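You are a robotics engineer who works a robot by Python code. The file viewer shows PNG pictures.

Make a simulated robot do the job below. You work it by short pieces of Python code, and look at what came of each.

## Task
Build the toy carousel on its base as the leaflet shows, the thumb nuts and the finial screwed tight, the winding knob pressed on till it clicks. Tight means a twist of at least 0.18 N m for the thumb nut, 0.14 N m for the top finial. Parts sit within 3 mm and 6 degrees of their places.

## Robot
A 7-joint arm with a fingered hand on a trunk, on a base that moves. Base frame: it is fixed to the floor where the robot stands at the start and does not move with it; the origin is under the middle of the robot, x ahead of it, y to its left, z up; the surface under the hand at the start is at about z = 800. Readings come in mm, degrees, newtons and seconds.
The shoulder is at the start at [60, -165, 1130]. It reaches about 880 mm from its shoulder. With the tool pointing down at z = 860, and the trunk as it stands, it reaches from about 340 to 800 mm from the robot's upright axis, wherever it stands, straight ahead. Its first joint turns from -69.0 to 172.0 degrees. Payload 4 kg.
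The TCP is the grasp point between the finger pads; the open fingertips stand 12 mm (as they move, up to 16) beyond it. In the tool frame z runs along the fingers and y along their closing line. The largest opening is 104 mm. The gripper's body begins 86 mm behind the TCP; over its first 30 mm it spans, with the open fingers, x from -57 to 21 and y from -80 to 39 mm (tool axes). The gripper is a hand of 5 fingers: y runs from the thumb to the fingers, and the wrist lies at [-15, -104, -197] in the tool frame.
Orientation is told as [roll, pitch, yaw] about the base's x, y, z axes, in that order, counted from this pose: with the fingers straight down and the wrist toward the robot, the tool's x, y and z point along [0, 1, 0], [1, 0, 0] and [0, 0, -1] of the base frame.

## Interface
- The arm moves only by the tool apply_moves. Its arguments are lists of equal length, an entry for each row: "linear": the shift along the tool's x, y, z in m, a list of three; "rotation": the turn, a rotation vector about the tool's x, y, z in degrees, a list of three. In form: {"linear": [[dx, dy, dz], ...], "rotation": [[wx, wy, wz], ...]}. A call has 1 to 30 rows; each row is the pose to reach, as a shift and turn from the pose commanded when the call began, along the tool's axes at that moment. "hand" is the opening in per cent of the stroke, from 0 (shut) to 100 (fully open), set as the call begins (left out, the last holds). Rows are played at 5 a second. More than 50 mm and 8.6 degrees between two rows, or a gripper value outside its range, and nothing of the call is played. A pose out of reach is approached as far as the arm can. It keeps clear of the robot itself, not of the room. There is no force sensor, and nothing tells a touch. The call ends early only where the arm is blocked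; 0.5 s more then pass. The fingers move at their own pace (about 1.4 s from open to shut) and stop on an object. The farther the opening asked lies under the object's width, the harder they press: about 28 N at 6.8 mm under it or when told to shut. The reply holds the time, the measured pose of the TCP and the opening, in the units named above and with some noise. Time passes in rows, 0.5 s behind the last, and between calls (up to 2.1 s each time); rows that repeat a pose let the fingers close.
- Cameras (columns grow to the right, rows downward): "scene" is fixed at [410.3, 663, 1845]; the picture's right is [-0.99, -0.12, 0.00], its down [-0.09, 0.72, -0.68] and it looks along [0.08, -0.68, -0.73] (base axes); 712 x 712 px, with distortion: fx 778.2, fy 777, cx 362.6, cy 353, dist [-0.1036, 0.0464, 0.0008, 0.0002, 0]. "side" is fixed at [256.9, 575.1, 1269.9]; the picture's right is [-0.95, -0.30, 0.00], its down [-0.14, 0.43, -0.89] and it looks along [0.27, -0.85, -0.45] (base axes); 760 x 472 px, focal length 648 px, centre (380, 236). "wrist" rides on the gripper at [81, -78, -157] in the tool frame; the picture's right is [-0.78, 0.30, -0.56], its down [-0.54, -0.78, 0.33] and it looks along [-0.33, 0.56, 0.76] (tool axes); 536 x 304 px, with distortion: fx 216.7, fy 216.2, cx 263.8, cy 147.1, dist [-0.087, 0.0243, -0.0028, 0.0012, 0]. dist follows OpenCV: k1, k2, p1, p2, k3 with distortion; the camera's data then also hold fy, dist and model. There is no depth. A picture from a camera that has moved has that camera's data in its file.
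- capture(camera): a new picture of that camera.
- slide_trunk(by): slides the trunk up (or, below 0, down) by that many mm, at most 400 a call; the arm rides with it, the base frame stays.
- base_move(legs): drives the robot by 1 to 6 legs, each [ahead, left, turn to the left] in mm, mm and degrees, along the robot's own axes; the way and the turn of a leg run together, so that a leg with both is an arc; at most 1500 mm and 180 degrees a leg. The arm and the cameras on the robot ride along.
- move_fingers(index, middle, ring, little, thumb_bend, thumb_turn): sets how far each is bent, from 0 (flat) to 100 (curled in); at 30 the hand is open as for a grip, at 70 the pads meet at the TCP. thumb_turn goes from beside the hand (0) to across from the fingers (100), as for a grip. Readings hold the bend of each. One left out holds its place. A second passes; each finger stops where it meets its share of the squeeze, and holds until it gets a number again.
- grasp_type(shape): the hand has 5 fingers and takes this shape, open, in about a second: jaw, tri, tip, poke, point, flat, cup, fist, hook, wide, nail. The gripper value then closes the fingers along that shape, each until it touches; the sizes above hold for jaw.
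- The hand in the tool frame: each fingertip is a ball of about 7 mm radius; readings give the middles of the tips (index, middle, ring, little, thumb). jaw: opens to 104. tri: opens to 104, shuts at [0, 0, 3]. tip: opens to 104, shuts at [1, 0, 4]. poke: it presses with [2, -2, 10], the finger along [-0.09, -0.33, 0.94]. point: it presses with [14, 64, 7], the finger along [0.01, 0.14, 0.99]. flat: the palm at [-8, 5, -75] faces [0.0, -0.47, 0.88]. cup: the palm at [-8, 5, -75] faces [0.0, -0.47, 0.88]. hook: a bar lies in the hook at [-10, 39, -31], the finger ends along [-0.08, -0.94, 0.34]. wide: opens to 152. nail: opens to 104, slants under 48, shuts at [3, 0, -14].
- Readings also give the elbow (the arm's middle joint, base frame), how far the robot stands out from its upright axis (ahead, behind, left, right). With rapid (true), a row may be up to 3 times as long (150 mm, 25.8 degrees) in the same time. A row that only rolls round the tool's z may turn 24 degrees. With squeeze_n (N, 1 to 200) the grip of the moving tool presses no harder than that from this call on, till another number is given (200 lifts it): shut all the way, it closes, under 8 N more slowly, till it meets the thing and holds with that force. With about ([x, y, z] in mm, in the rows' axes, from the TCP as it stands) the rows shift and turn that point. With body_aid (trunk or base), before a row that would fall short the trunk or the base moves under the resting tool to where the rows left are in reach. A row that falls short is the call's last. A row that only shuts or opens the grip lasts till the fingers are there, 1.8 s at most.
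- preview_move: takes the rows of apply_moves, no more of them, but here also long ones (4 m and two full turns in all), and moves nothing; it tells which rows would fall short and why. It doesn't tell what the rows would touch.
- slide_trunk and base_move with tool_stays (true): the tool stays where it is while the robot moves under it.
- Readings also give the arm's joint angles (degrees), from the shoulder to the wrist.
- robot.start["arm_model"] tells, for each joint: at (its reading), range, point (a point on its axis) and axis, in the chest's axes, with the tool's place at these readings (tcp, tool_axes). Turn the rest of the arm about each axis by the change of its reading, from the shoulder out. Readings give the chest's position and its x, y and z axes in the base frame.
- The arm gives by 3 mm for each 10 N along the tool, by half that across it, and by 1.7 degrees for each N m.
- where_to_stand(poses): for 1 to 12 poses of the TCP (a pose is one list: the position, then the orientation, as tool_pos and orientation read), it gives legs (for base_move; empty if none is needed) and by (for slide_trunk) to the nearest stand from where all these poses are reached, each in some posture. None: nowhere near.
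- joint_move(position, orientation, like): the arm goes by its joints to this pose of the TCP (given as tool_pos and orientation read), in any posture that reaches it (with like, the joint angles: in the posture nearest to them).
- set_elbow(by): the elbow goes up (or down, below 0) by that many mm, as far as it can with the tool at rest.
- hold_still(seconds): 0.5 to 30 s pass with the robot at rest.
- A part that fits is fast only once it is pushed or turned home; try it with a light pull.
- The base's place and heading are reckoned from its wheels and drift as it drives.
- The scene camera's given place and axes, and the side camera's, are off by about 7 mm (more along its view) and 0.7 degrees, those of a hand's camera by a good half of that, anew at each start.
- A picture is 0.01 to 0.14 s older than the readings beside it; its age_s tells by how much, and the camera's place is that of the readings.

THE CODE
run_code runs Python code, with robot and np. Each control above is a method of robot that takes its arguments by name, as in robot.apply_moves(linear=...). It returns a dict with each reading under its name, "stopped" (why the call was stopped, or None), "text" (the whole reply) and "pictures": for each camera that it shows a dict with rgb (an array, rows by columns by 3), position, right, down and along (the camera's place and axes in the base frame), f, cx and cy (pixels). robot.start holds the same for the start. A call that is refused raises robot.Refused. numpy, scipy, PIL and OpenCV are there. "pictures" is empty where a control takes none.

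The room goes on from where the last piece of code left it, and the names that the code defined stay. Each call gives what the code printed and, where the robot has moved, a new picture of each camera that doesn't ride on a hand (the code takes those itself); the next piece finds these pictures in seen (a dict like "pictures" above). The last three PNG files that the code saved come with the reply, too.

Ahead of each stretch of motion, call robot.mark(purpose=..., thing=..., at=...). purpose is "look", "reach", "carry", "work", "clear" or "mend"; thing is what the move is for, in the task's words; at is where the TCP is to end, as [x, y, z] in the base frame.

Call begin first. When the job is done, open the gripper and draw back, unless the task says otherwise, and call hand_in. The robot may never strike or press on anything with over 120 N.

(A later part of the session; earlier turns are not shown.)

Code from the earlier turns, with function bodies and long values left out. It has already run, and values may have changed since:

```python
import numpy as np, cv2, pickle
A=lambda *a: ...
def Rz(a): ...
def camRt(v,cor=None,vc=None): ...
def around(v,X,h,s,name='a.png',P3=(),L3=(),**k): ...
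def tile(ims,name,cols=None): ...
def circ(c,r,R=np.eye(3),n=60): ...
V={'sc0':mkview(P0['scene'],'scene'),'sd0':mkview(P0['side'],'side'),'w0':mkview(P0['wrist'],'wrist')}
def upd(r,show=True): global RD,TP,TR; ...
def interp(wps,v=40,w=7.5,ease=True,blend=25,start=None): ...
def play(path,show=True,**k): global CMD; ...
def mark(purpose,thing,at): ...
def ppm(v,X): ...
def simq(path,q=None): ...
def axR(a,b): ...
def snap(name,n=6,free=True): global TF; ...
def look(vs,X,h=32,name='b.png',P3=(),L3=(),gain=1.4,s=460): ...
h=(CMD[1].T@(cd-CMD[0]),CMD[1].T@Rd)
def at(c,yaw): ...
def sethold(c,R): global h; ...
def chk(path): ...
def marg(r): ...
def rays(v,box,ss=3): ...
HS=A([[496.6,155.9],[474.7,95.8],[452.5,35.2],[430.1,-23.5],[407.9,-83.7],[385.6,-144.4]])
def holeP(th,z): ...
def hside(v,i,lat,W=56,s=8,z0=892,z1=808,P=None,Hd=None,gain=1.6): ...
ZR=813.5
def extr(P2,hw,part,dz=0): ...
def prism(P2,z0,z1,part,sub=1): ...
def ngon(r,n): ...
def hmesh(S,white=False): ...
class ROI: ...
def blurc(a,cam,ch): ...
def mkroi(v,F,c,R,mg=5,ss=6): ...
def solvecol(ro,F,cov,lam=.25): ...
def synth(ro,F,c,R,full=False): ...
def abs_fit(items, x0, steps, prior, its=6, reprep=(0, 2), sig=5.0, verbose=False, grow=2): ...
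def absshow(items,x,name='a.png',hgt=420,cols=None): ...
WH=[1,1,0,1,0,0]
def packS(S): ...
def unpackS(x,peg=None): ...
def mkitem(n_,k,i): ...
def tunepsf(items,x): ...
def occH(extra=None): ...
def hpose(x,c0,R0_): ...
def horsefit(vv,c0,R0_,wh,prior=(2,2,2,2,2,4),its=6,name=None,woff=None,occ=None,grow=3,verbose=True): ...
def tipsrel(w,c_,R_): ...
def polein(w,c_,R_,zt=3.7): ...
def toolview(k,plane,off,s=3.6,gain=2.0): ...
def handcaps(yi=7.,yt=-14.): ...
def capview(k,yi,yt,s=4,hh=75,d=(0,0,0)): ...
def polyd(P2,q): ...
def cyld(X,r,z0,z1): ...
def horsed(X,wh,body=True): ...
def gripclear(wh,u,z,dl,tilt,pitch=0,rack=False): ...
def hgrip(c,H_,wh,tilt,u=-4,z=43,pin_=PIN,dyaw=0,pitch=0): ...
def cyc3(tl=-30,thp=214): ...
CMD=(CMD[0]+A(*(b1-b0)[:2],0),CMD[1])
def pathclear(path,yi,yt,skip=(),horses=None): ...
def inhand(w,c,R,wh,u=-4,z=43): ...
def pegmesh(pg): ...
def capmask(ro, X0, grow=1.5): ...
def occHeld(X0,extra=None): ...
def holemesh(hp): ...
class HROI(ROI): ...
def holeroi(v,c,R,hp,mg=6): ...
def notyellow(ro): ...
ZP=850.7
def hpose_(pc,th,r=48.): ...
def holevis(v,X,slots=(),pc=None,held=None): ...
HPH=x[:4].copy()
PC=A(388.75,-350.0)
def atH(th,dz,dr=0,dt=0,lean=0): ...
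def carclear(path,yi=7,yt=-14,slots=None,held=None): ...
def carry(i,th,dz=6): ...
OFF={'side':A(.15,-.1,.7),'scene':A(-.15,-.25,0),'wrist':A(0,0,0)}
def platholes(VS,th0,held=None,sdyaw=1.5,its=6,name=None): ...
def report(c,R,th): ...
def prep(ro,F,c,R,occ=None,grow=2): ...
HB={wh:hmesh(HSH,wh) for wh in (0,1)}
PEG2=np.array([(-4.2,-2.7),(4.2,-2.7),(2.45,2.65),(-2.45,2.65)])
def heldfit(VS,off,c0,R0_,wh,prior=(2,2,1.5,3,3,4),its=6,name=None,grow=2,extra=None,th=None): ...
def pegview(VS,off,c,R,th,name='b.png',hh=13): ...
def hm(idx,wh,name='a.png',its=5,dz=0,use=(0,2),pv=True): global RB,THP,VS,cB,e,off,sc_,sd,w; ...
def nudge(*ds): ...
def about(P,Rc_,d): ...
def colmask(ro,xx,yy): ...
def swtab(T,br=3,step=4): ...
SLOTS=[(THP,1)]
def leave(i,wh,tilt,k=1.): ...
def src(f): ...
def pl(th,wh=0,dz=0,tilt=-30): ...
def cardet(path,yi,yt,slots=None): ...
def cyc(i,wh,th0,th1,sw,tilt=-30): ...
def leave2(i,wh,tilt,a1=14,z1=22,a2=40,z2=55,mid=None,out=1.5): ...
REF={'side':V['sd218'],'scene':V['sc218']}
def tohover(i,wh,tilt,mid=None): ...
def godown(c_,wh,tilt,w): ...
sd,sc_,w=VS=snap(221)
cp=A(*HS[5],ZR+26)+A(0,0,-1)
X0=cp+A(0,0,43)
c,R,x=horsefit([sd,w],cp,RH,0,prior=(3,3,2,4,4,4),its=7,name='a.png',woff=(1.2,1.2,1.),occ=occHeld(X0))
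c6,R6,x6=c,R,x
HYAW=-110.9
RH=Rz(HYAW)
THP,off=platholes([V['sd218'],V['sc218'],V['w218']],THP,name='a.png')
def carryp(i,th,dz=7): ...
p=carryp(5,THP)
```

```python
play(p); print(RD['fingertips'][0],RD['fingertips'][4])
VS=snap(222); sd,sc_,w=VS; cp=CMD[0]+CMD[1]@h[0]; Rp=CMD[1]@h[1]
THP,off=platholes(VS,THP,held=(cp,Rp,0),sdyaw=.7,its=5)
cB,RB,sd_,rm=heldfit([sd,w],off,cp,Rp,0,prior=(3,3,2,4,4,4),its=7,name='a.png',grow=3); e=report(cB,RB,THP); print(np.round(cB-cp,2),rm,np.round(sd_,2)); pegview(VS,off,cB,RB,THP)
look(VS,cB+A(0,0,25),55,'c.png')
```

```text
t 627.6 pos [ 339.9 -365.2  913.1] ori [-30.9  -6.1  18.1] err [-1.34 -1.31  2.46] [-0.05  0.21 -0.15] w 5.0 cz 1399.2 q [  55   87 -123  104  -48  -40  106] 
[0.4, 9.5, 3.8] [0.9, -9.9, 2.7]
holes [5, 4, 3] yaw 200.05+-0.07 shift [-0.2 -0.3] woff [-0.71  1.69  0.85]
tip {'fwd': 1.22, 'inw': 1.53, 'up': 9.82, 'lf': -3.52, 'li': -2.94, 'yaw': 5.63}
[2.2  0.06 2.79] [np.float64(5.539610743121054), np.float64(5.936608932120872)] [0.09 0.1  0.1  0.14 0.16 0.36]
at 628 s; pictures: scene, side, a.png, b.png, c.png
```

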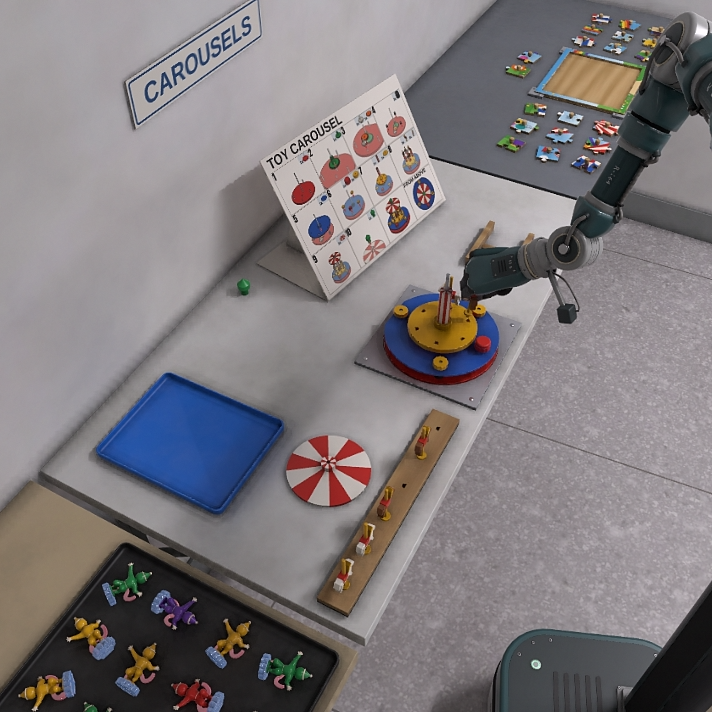

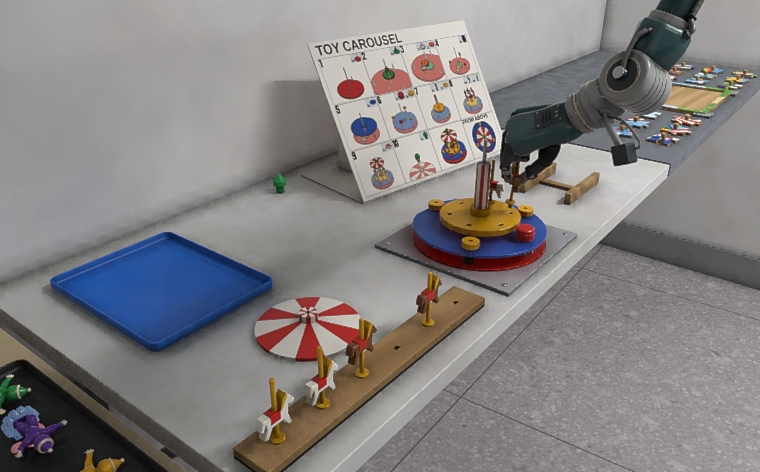

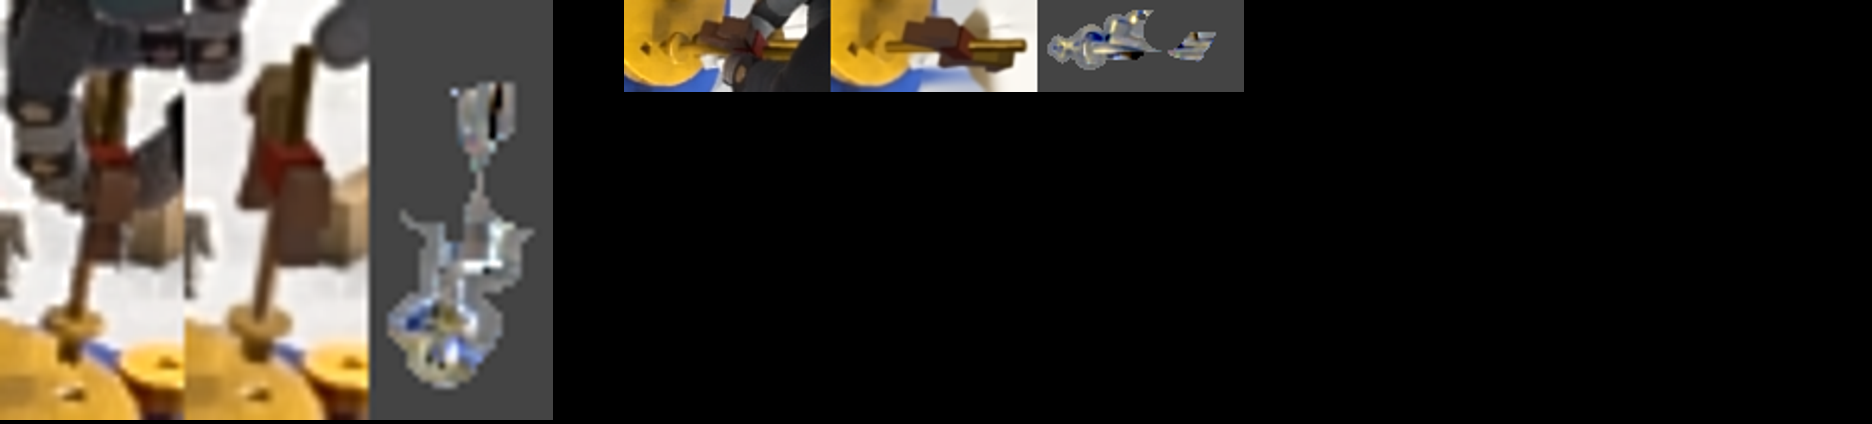

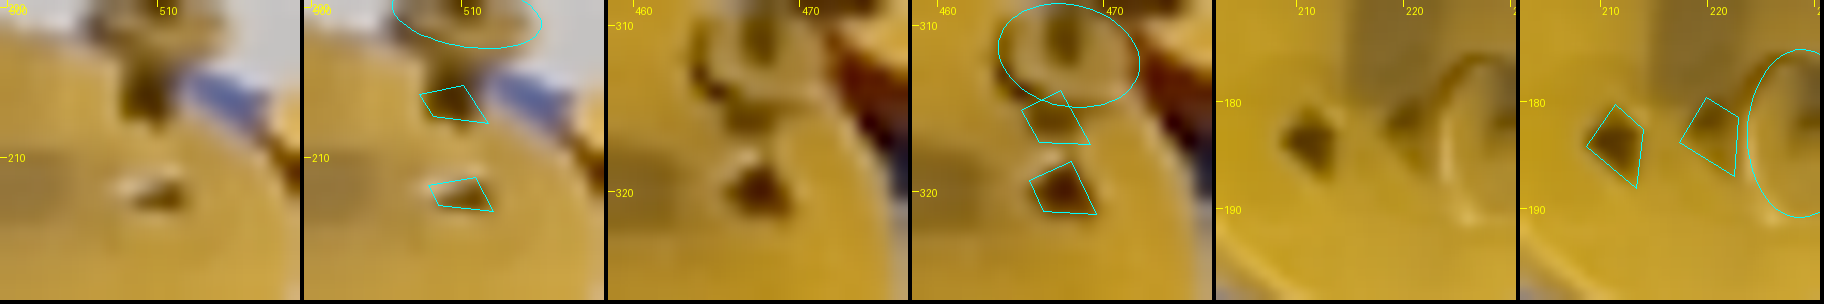

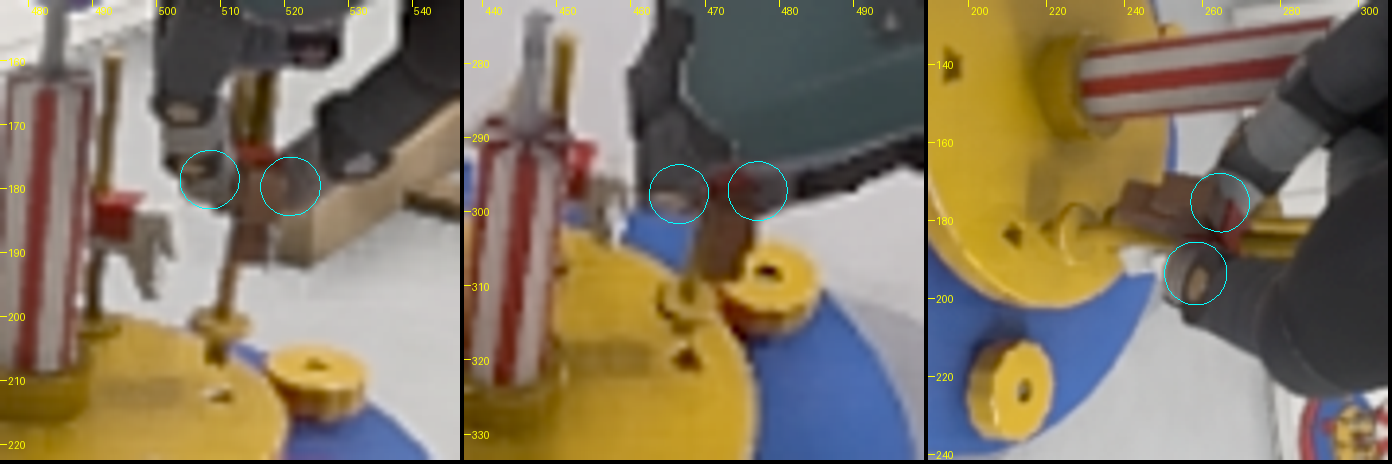

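```python
sethold(cB,RB); p=interp([atH(THP,2.5,0,0,1.5)],v=4,w=2.5); print(len(p),carclear(p,8,-11,held=0)); chk(p); play(p); hm(223,0)
```

```text
5 [9, 7, 5, 3, 2]
t 628.8 pos [ 343.3 -364.7  904.3] ori [-28.   -1.7  12.2] err [-0.93  0.05  0.72] [-0.32 -0.   -0.07] w 5.0 cz 1399.2 q [  56   86 -121  104  -32  -37   97] 
holes [4, 4, 3] yaw 199.92+-0.07 shift [-0.27 -0.17] woff [-0.91  2.15  1.32]
tip {'fwd': 0.77, 'inw': 0.19, 'up': 2.86, 'lf': -0.07, 'li': 0.99, 'yaw': -1.06}
  vs cmd [ 0.33 -0.57  0.36] [7.  6.5] sd [0.09 0.13 0.11] [[0.4, 9.5, 3.8], [0.9, -9.9, 2.7]]
at 629 s; pictures: scene, side, a.png, b.png
```

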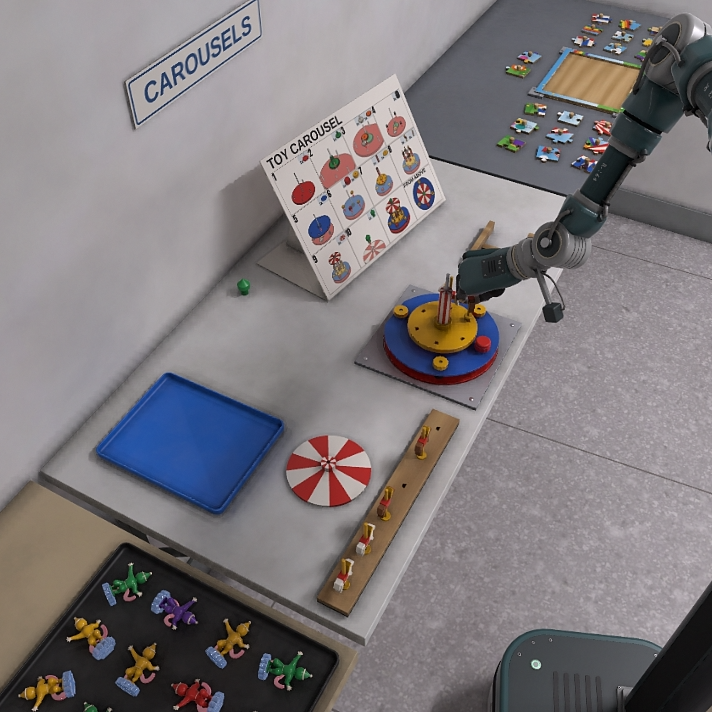

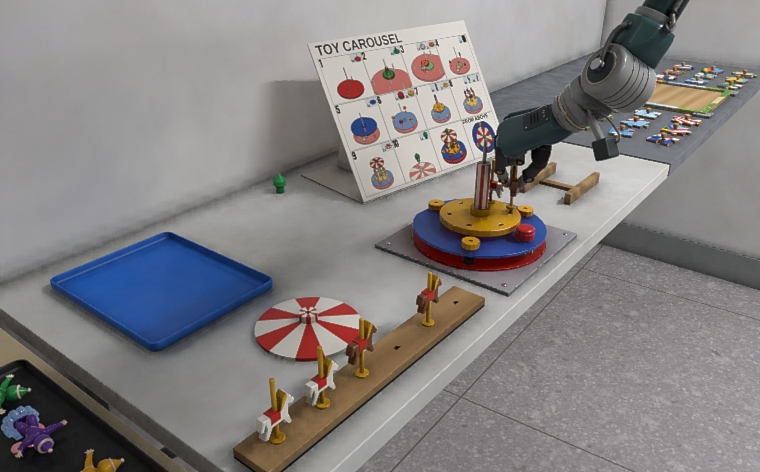

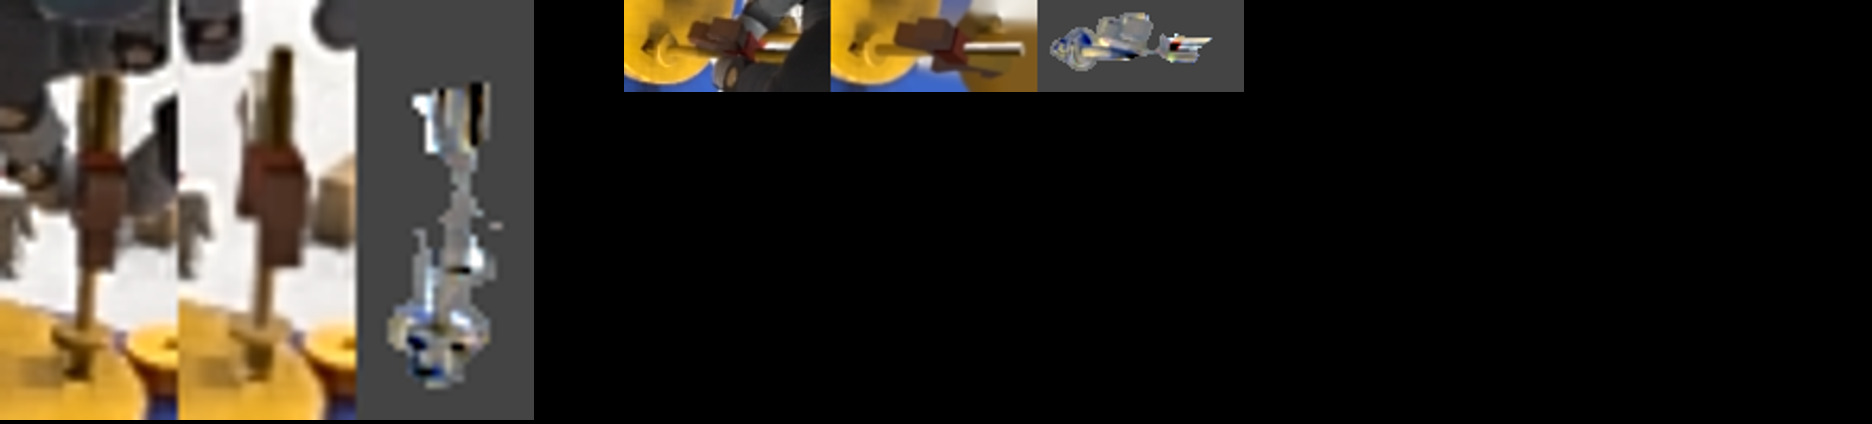

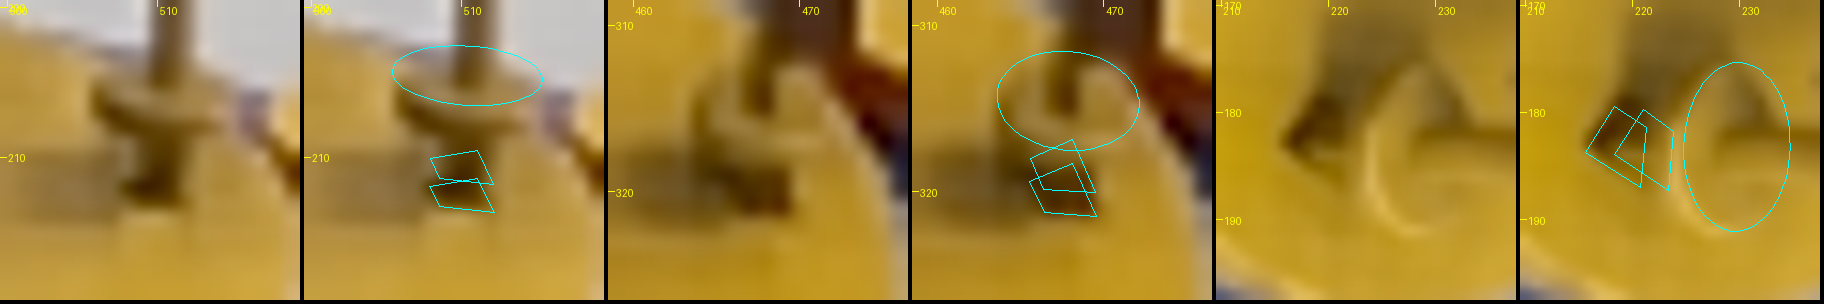

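```python
sethold(cB,RB); p=[atH(THP,1.0,-.3,0,1.5),atH(THP,-.6,-.4,0,1.5),atH(THP,-1.6,0,0,1.5),atH(THP,-2.6,.3,0,1.2)]; chk(p); play(p); hm(224,0,dz=.7)
```

```text
t 630.0 pos [ 343.  -364.9  901.4] ori [-27.8  -1.6  13.1] err [-0.67 -0.7   3.28] [-0.16 -0.1  -0.23] w 5.0 cz 1398.7 q [  56   85 -121  103  -33  -36   97] 
holes [4, 4, 3] yaw 197.83+-0.10 shift [-0.47 -0.99] woff [-5.28  3.13  3.76]
tip {'fwd': 0.89, 'inw': -0.25, 'up': -1.05, 'lf': 1.4, 'li': 1.92, 'yaw': -1.3}
  vs cmd [-0.09  0.66  1.55] [6.  5.4] sd [0.08 0.14 0.14] [[0.4, 9.5, 3.8], [-0.7, -9.3, 3.7]]
at 630 s; pictures: scene, side, a.png, b.png
```

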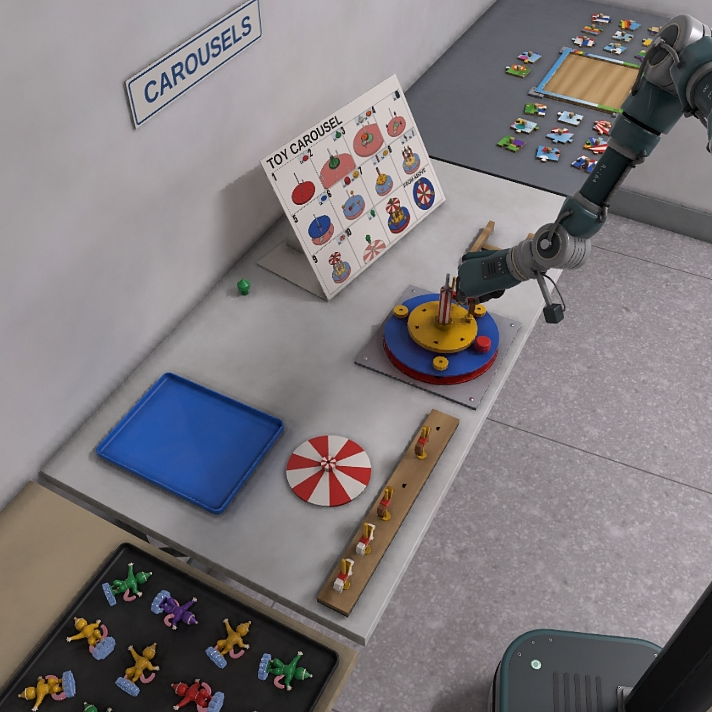

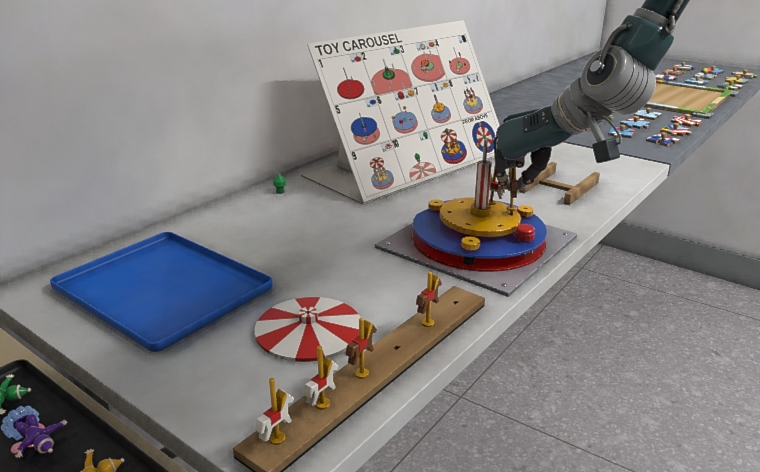

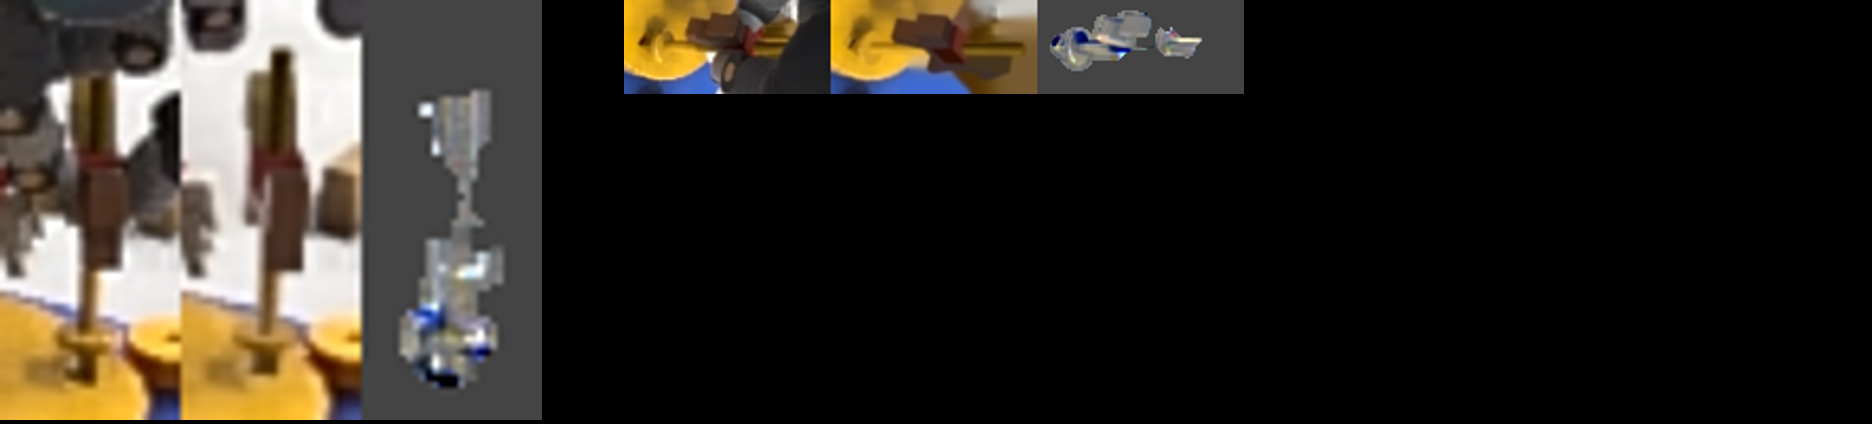

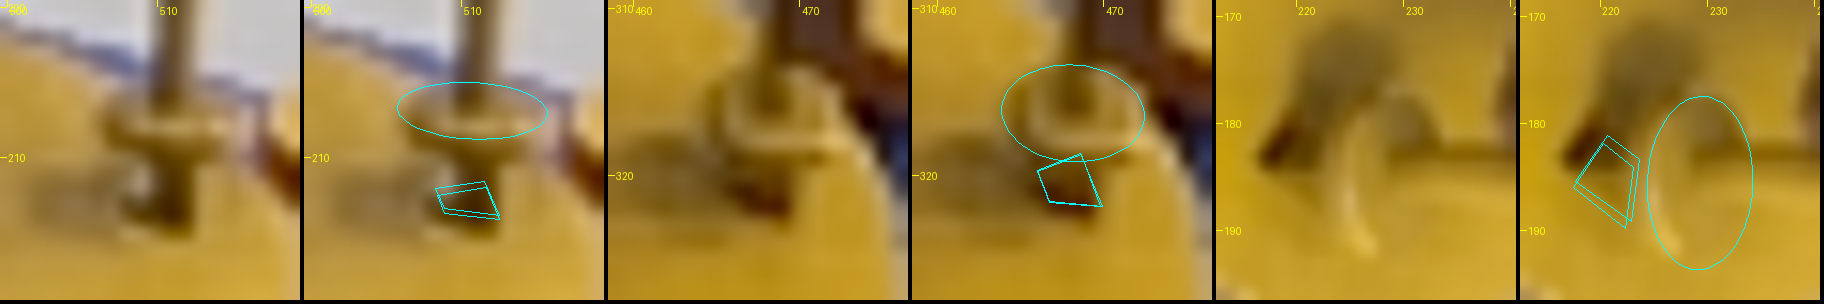

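```python
X=A(*PC,875)
tile([around(V[k],X,62,5,ret=True,gain=1.2) for k in ('sd223','sd224')],'a.png')
tile([around(V[k],X,48,6.5,ret=True,gain=1.2) for k in ('sc223','sc224')],'b.png')
tile([around(V[k],A(360,-350,860),70,4.5,ret=True,gain=1.2) for k in ('w223','w224')],'c.png')
print(V['w223']['T'][0],V['w224']['T'][0],V['w224']['raw'][0][0],CMD[0])
```

```text
[ 343.76 -364.83  904.22] [ 343.36 -364.3   899.62] [ 343.  -364.9  901.4] [ 343.67 -364.2   898.12]
at 630 s; pictures: a.png, b.png, c.png
```

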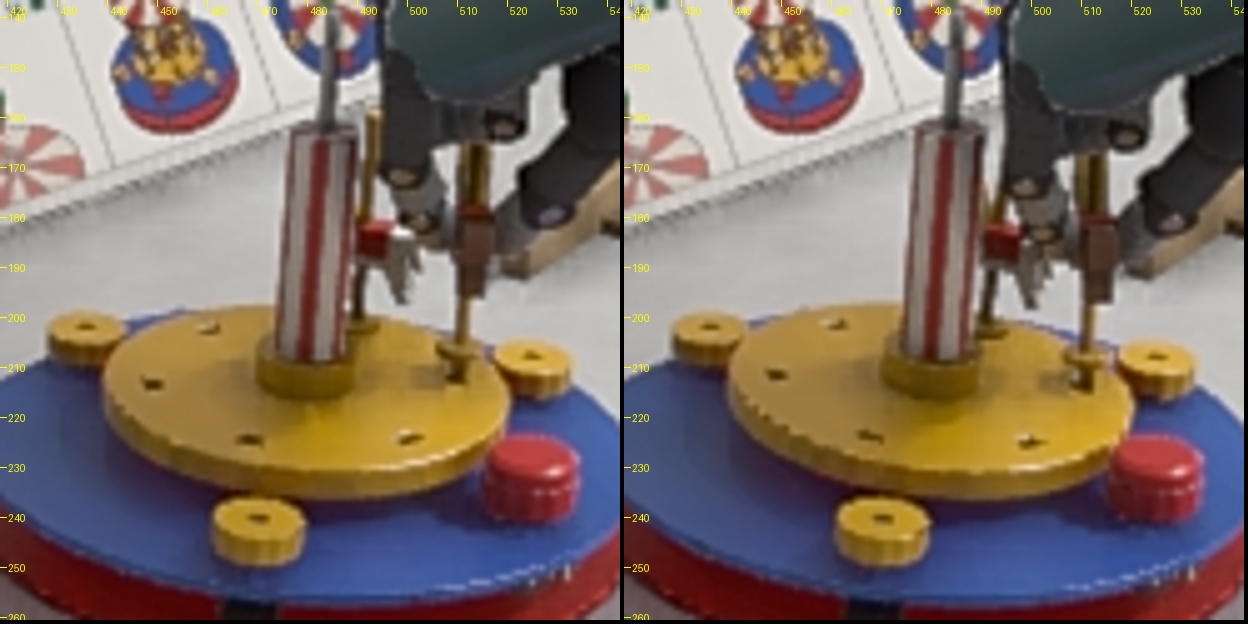

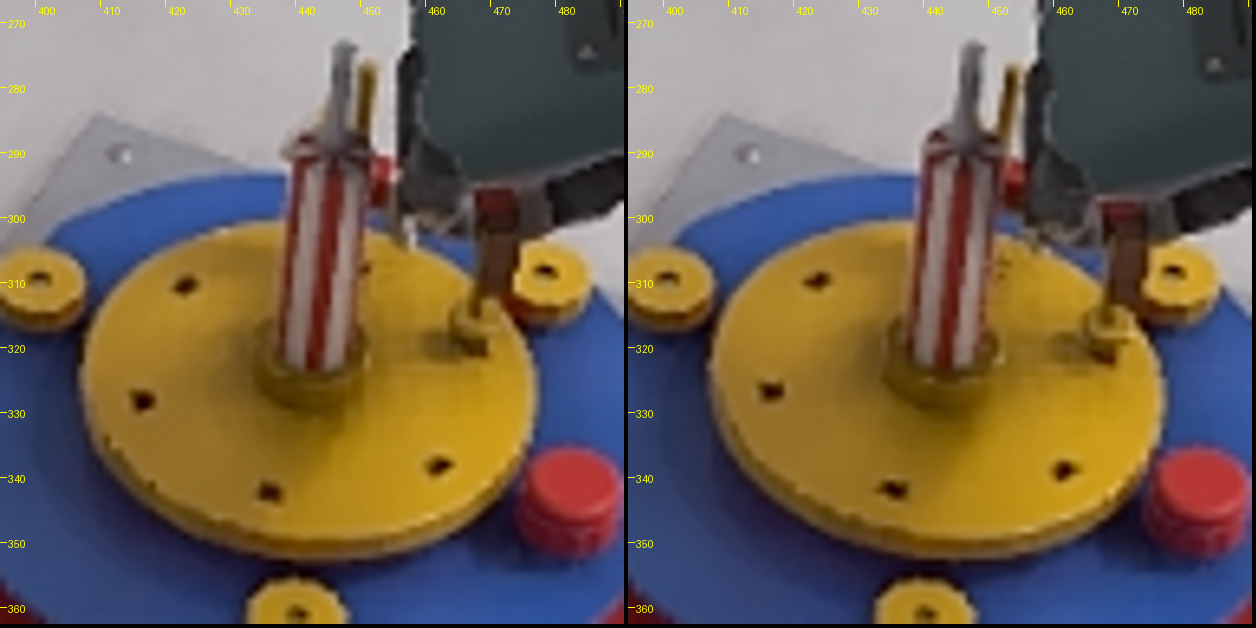

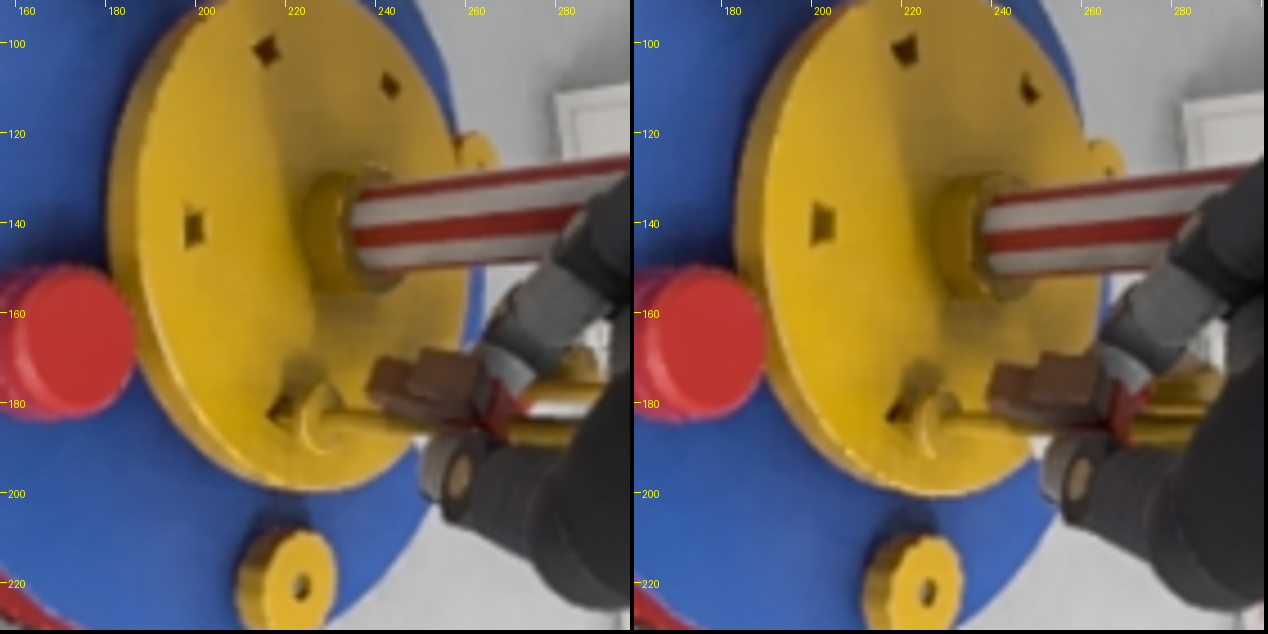

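```python
def plat2(VS,th0,held=None,sdyaw=1.,its=7,name=None,t0=(0,0,0),woff0=None):
    pc0=A(*PC,ZP); items=[]; F=holemesh(HPH); nv=len(VS); cnt=[]
    x0=np.r_[th0,np.concatenate([OFF[v['cam']] if v['cam']!='wrist' or woff0 is None else woff0 for v in VS]),0,0,t0]
    def pp_(x,j,n_):
        Rt=axR(-x[-2],x[-3]); c,R=hpose_(A(0,0,0),x[0]+60*j); return pc0+(x[1+3*n_:4+3*n_] if n_ is not None else 0)+A(x[-5],x[-4],x[-1])+Rt@c,Rt@R
    for n_,v in enumerate(VS):
        k=0
        for j in range(6):
            if any(abs((th0+60*j-s_[0]+180)%360-180)<25 for s_ in SLOTS): continue
            fn=lambda x,j=j,n_=n_:(F,*pp_(x,j,n_)); _,c,R=fn(x0)
            if (j or held is None or held[0][2]-ZP>14) and holevis(v,c,SLOTS,held=held) and (camRt(v)[0].T@(c-camRt(v)[1]))[2]>40:
                ro=holeroi(v,c,R,HPH)
                if ro is not None and notyellow(ro).mean()<.4: items.append((ro,fn,[0,1+3*n_,2+3*n_,3+3*n_]+list(range(3*nv+1,3*nv+6)),notyellow)); k+=1
        cnt.append(k)
    sp=np.r_[sdyaw,np.concatenate([[1.2,1.2,1.] if v['cam']=='wrist' else [.15,.15,.15] for v in VS]),.5,.5,2,2,.4]
    x,sd_,rm=abs_fit(items,x0,np.r_[.35,np.full(3*nv+2,.3),.4,.4,.3],(x0,sp),its=its,reprep=(0,2,4),grow=2)
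    if name: absshow(items,x,name,hgt=110,cols=4)
    off={v['cam']:x[1+3*n_:4+3*n_] for n_,v in enumerate(VS)}
    print('holes',cnt,'yaw %.2f+-%.2f'%(x[0],sd_[0]),'shift',np.round(x[[-5,-4,-1]],2),'tilt',np.round(x[-3:-1],2),'woff',np.round(off.get('wrist',0),2)); return x[0],off,pp_(x,0,None),x
def rep2(c,R,H_):
    ch,Rh=H_; tip=Rh.T@(c-8.6*R[:,2]-ch); Rr=Rh.T@R
    e=dict(fwd=tip[0],inw=tip[1],up=tip[2],lf=np.degrees(Rr[0,2]),li=np.degrees(Rr[1,2]),yaw=np.degrees(np.arctan2(Rr[1,0],Rr[0,0]))); print('tip',{k:round(float(v_),2) for k,v_ in e.items()}); return e
def pegview2(VS,off,c,R,H_,name='b.png',hh=13):
    ch,Rh=H_; cl=lambda q:np.vstack([q,q[:1]]); Op=holemesh(HPH)[-1][0]@Rh.T+ch; Pb=np.c_[PEG2,np.full(4,-8.6)]@R.T+c
    tile([around(v,ch+A(0,0,6),int(hh*ppm(v,ch))+2,300/(2*int(hh*ppm(v,ch))+4),ret=True,gain=1.3,L3=L_) for v in VS for L_ in ([],[cl(Op)+off[v['cam']],cl(Pb)+off[v['cam']],circ(c+2*R[:,2]+off[v['cam']],7.7,R)])],name)
def heldfit2(VS,off,c0,R0_,wh,H_,prior=(2,2,1.5,3,3,4),its=6,name=None,grow=2):
    piv=A(0,0,20); items=[]; X0=c0+A(0,0,43-11.8*wh); ch,Rh=H_; Op=holemesh(HPH)[-1][0]@Rh.T+ch+.05*Rh[:,2]
    def pose(x): R=axR(-x[4],x[3])@Rz(x[5])@R0_; return c0+R0_@piv+x[:3]-R@piv,R
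    def mesh(c,R,v):
        F=HB[wh]+prism(PEG2,-float(np.clip((c-ch)@Rh[:,2]+.3,.1,8.6)),0,6)[1:]
        O_=(Op-c)@R; m_=O_.mean(0)
        if v['cam']=='wrist': F=F+[(np.array([O_[i],O_[(i+1)%4],m_]),R.T@A(0,0,1.),7) for i in range(4)]
        return F
    def ex(ro,xx,yy):
        t,D,_=rays(ro.v,ro.box,1); pc=A(*PC,ZP)+off[ro.v['cam']]; d0=np.linalg.norm(X0-t); m=np.zeros(len(D),bool)
        for s_ in (np.arange(d0-125,d0-22,3) if SLOTS else []):
            P_=t+s_*D
            for th_,w_ in SLOTS:
                c,R=hpose_(pc,th_); Y=(P_-c)@R; k=(np.abs(Y[:,1])<10)&(np.abs(Y[:,0])<26)&(Y[:,2]>-3)&(Y[:,2]<77)
                if k.any(): m[k]|=horsed(Y[k],w_)<3
        return m.reshape(xx.shape)
    oc=occHeld(X0,ex)
    for v in VS:
        def fn(x,v=v): c,R=pose(x); return mesh(c,R,v),c+off[v['cam']],R
        ro=mkroi(v,*fn(np.zeros(6)),7); ro.ref=REF.get(v['cam']); M=oc(ro); items.append((ro,fn,list(range(6)),lambda ro,M=M:M))
    x,sd_,rm=abs_fit(items,np.zeros(6),A(.35,.35,.35,.7,.7,1.5),(np.zeros(6),A(*prior)),its=its,reprep=(0,2,4) if its>5 else (0,2),grow=grow); c,R=pose(x)
    if name: absshow(items,x,name)
    return c,R,sd_,rm
cp=CMD[0]+CMD[1]@h[0]+A(0,0,1.5); Rp=CMD[1]@h[1]
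THP,off,HH,xp=plat2(VS,199.9,held=(cp,Rp,0),t0=(-2,-.7,0),name='c.png',woff0=A(-.9,2,.3))
cB,RB,sd_,rm=heldfit2([sd,w],off,cp,Rp,0,HH,prior=(1.5,1.5,1.5,2,2,2),its=7,name='a.png'); e=rep2(cB,RB,HH); print(np.round(cB-cp,2),rm); pegview2(VS,off,cB,RB,HH)
```

```text
holes [4, 4, 3] yaw 198.76+-0.08 shift [-0.27 -0.1   0.28] tilt [-2.62 -0.77] woff [-0.38  1.5  -1.02]
tip {'fwd': 0.58, 'inw': -0.47, 'up': 1.58, 'lf': 2.91, 'li': 4.16, 'yaw': -0.96}
[-0.41 -0.18  0.64] [np.float64(5.830685001098458), np.float64(5.0508132984072684)]
at 630 s; pictures: c.png, a.png, b.png
```

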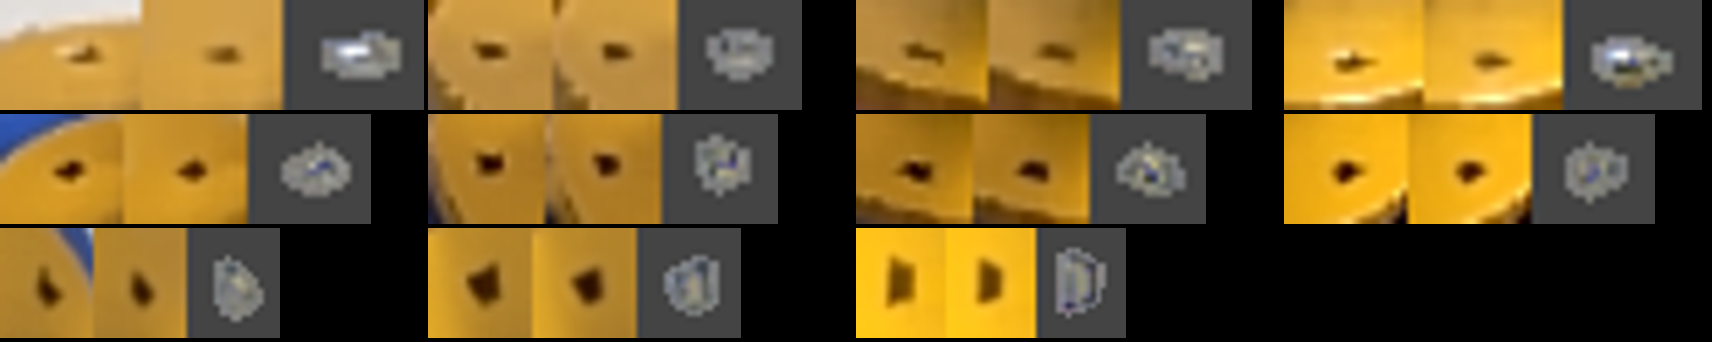

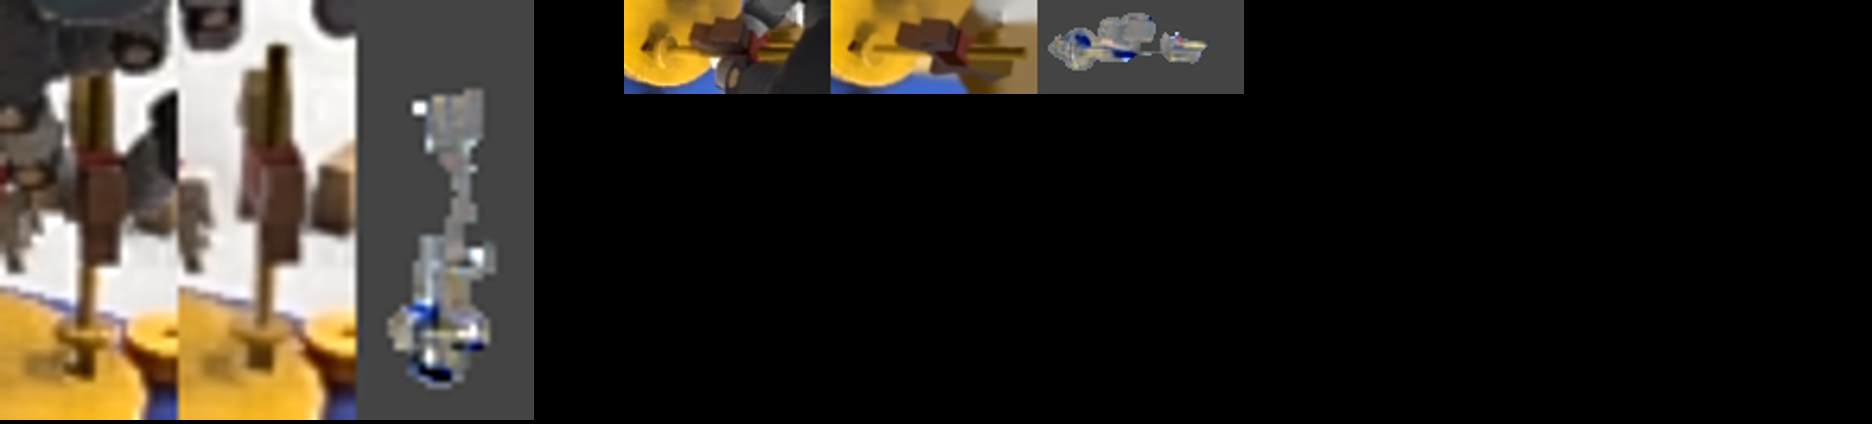

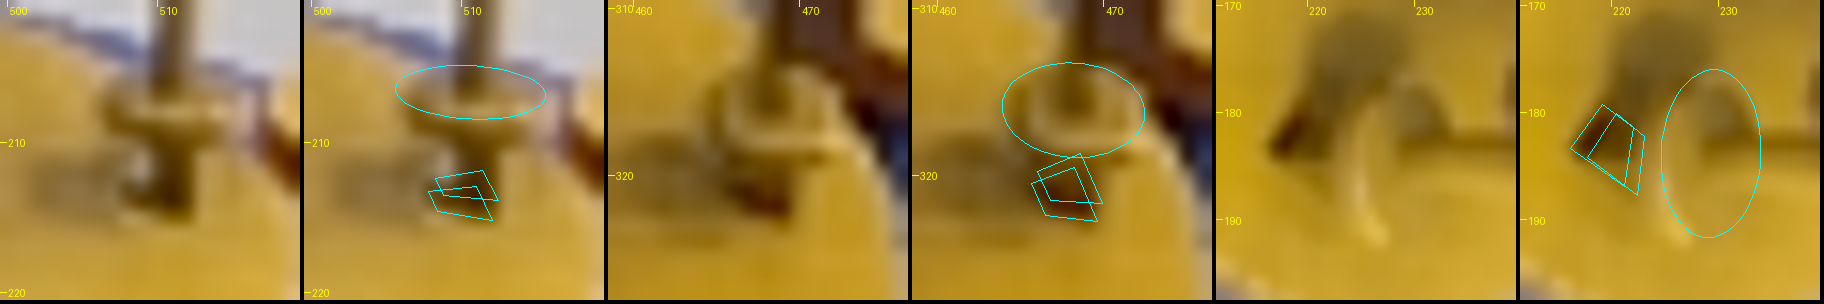

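```python
c1=cB+A(0,0,-1.9)+HH[1]@A(1.5,.7,0)
for use in ((0,2),(2,),(0,),(1,),(0,1,2)):
    c2,R2,sd_,rm=heldfit2([VS[k] for k in use],off,c1,RB,0,HH,prior=(2,2,.03,1.5,1.5,2),its=7,name='a.png' if use==(0,1,2) else None); print(use,np.round(rm,1),np.round(sd_,2)); e=rep2(c2,R2,HH)
pegview2(VS,off,c2,R2,HH)
```

```text
(0, 2) [6.2 5. ] [0.07 0.1  0.03 0.13 0.19 0.24]
tip {'fwd': 1.0, 'inw': -0.77, 'up': -0.19, 'lf': 4.58, 'li': 4.13, 'yaw': -4.61}
(2,) [5.] [0.13 0.11 0.03 0.22 0.21 0.48]
tip {'fwd': 2.59, 'inw': 0.27, 'up': -0.31, 'lf': 3.2, 'li': 4.12, 'yaw': -2.22}
(0,) [6.] [0.08 0.25 0.03 0.19 0.41 0.44]
tip {'fwd': 1.93, 'inw': -1.53, 'up': -0.21, 'lf': 3.73, 'li': 4.64, 'yaw': -4.54}
(1,) [8.] [0.25 0.23 0.03 0.66 0.46 1.19]
tip {'fwd': 0.31, 'inw': 1.06, 'up': -0.34, 'lf': 3.92, 'li': 3.12, 'yaw': -0.69}
(0, 1, 2) [6.1 8.5 5.1] [0.06 0.09 0.03 0.13 0.19 0.24]
tip {'fwd': 1.19, 'inw': -0.77, 'up': -0.19, 'lf': 4.35, 'li': 4.09, 'yaw': -4.24}
at 630 s; pictures: a.png, b.png
```

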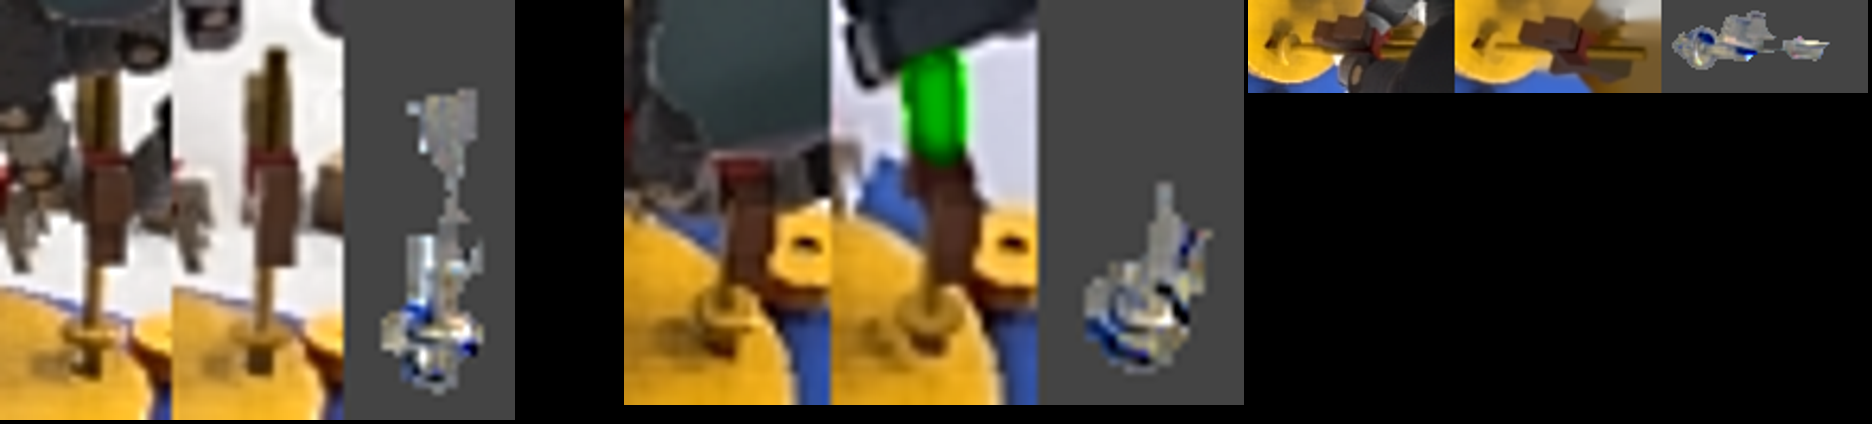

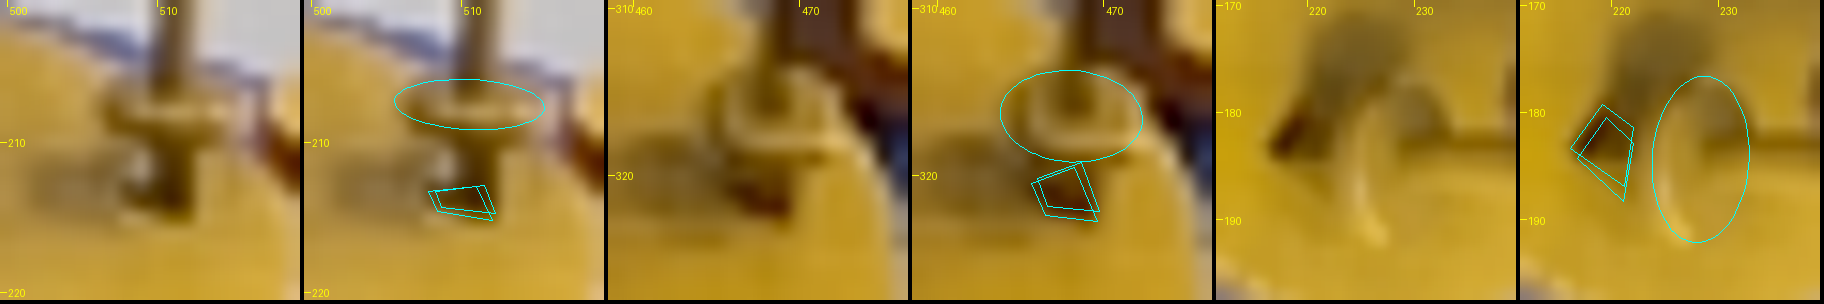

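```python
Rh=Rz(THP+90)
def hm2(idx,wh,dz=0,use=(0,2),prior=(1.5,1.5,1.5,2,2,2),t0=(0,0,0),name='a.png',pv=True):
    global VS,sd,sc_,w,THP,off,cB,RB,e,HH,xp
    VS=snap(idx); sd,sc_,w=VS; cp=CMD[0]+CMD[1]@h[0]+A(0,0,dz); Rp=CMD[1]@h[1]
    THP,off,HH,xp=plat2(VS,THP,held=(cp,Rp,wh),t0=t0,woff0=A(-.6,1.5,0))
    cB,RB,sd_,rm=heldfit2([VS[k] for k in use],off,cp,Rp,wh,HH,prior=prior,its=6,name=name); e=rep2(cB,RB,HH); print('  vs cmd',np.round(cB-cp+A(0,0,dz),2),np.round(rm,1),w['tips'][[0,4]].tolist())
    if pv: pegview2(VS,off,cB,RB,HH)
nudge((0,0,2.2),(-.4,.6,3.4),(-1.0,1.3,3.4),(-1.6,1.7,3.0),(-1.8,1.2,2.6))
hm2(225,0,dz=1,t0=(-1,-.3,0))
```

```text
t 631.3 pos [ 342.  -363.   901.9] ori [-27.8  -1.4  13.2] err [-2.22 -0.89  1.18] [-0.2   0.09 -0.13] w 5.6 cz 1398.6 q [  56   85 -121  104  -33  -36   97] 
holes [4, 4, 3] yaw 198.76+-0.09 shift [-0.11 -0.06  0.57] tilt [-2.32 -0.39] woff [-0.85  1.8   0.9 ]
tip {'fwd': 0.16, 'inw': -0.25, 'up': 1.09, 'lf': 0.72, 'li': 3.77, 'yaw': -3.06}
  vs cmd [-0.84 -1.41 -0.29] [5.9 5.1] [[0.4, 9.5, 3.8], [-0.6, -9.5, 2.3]]
at 631 s; pictures: scene, side, a.png, b.png
```

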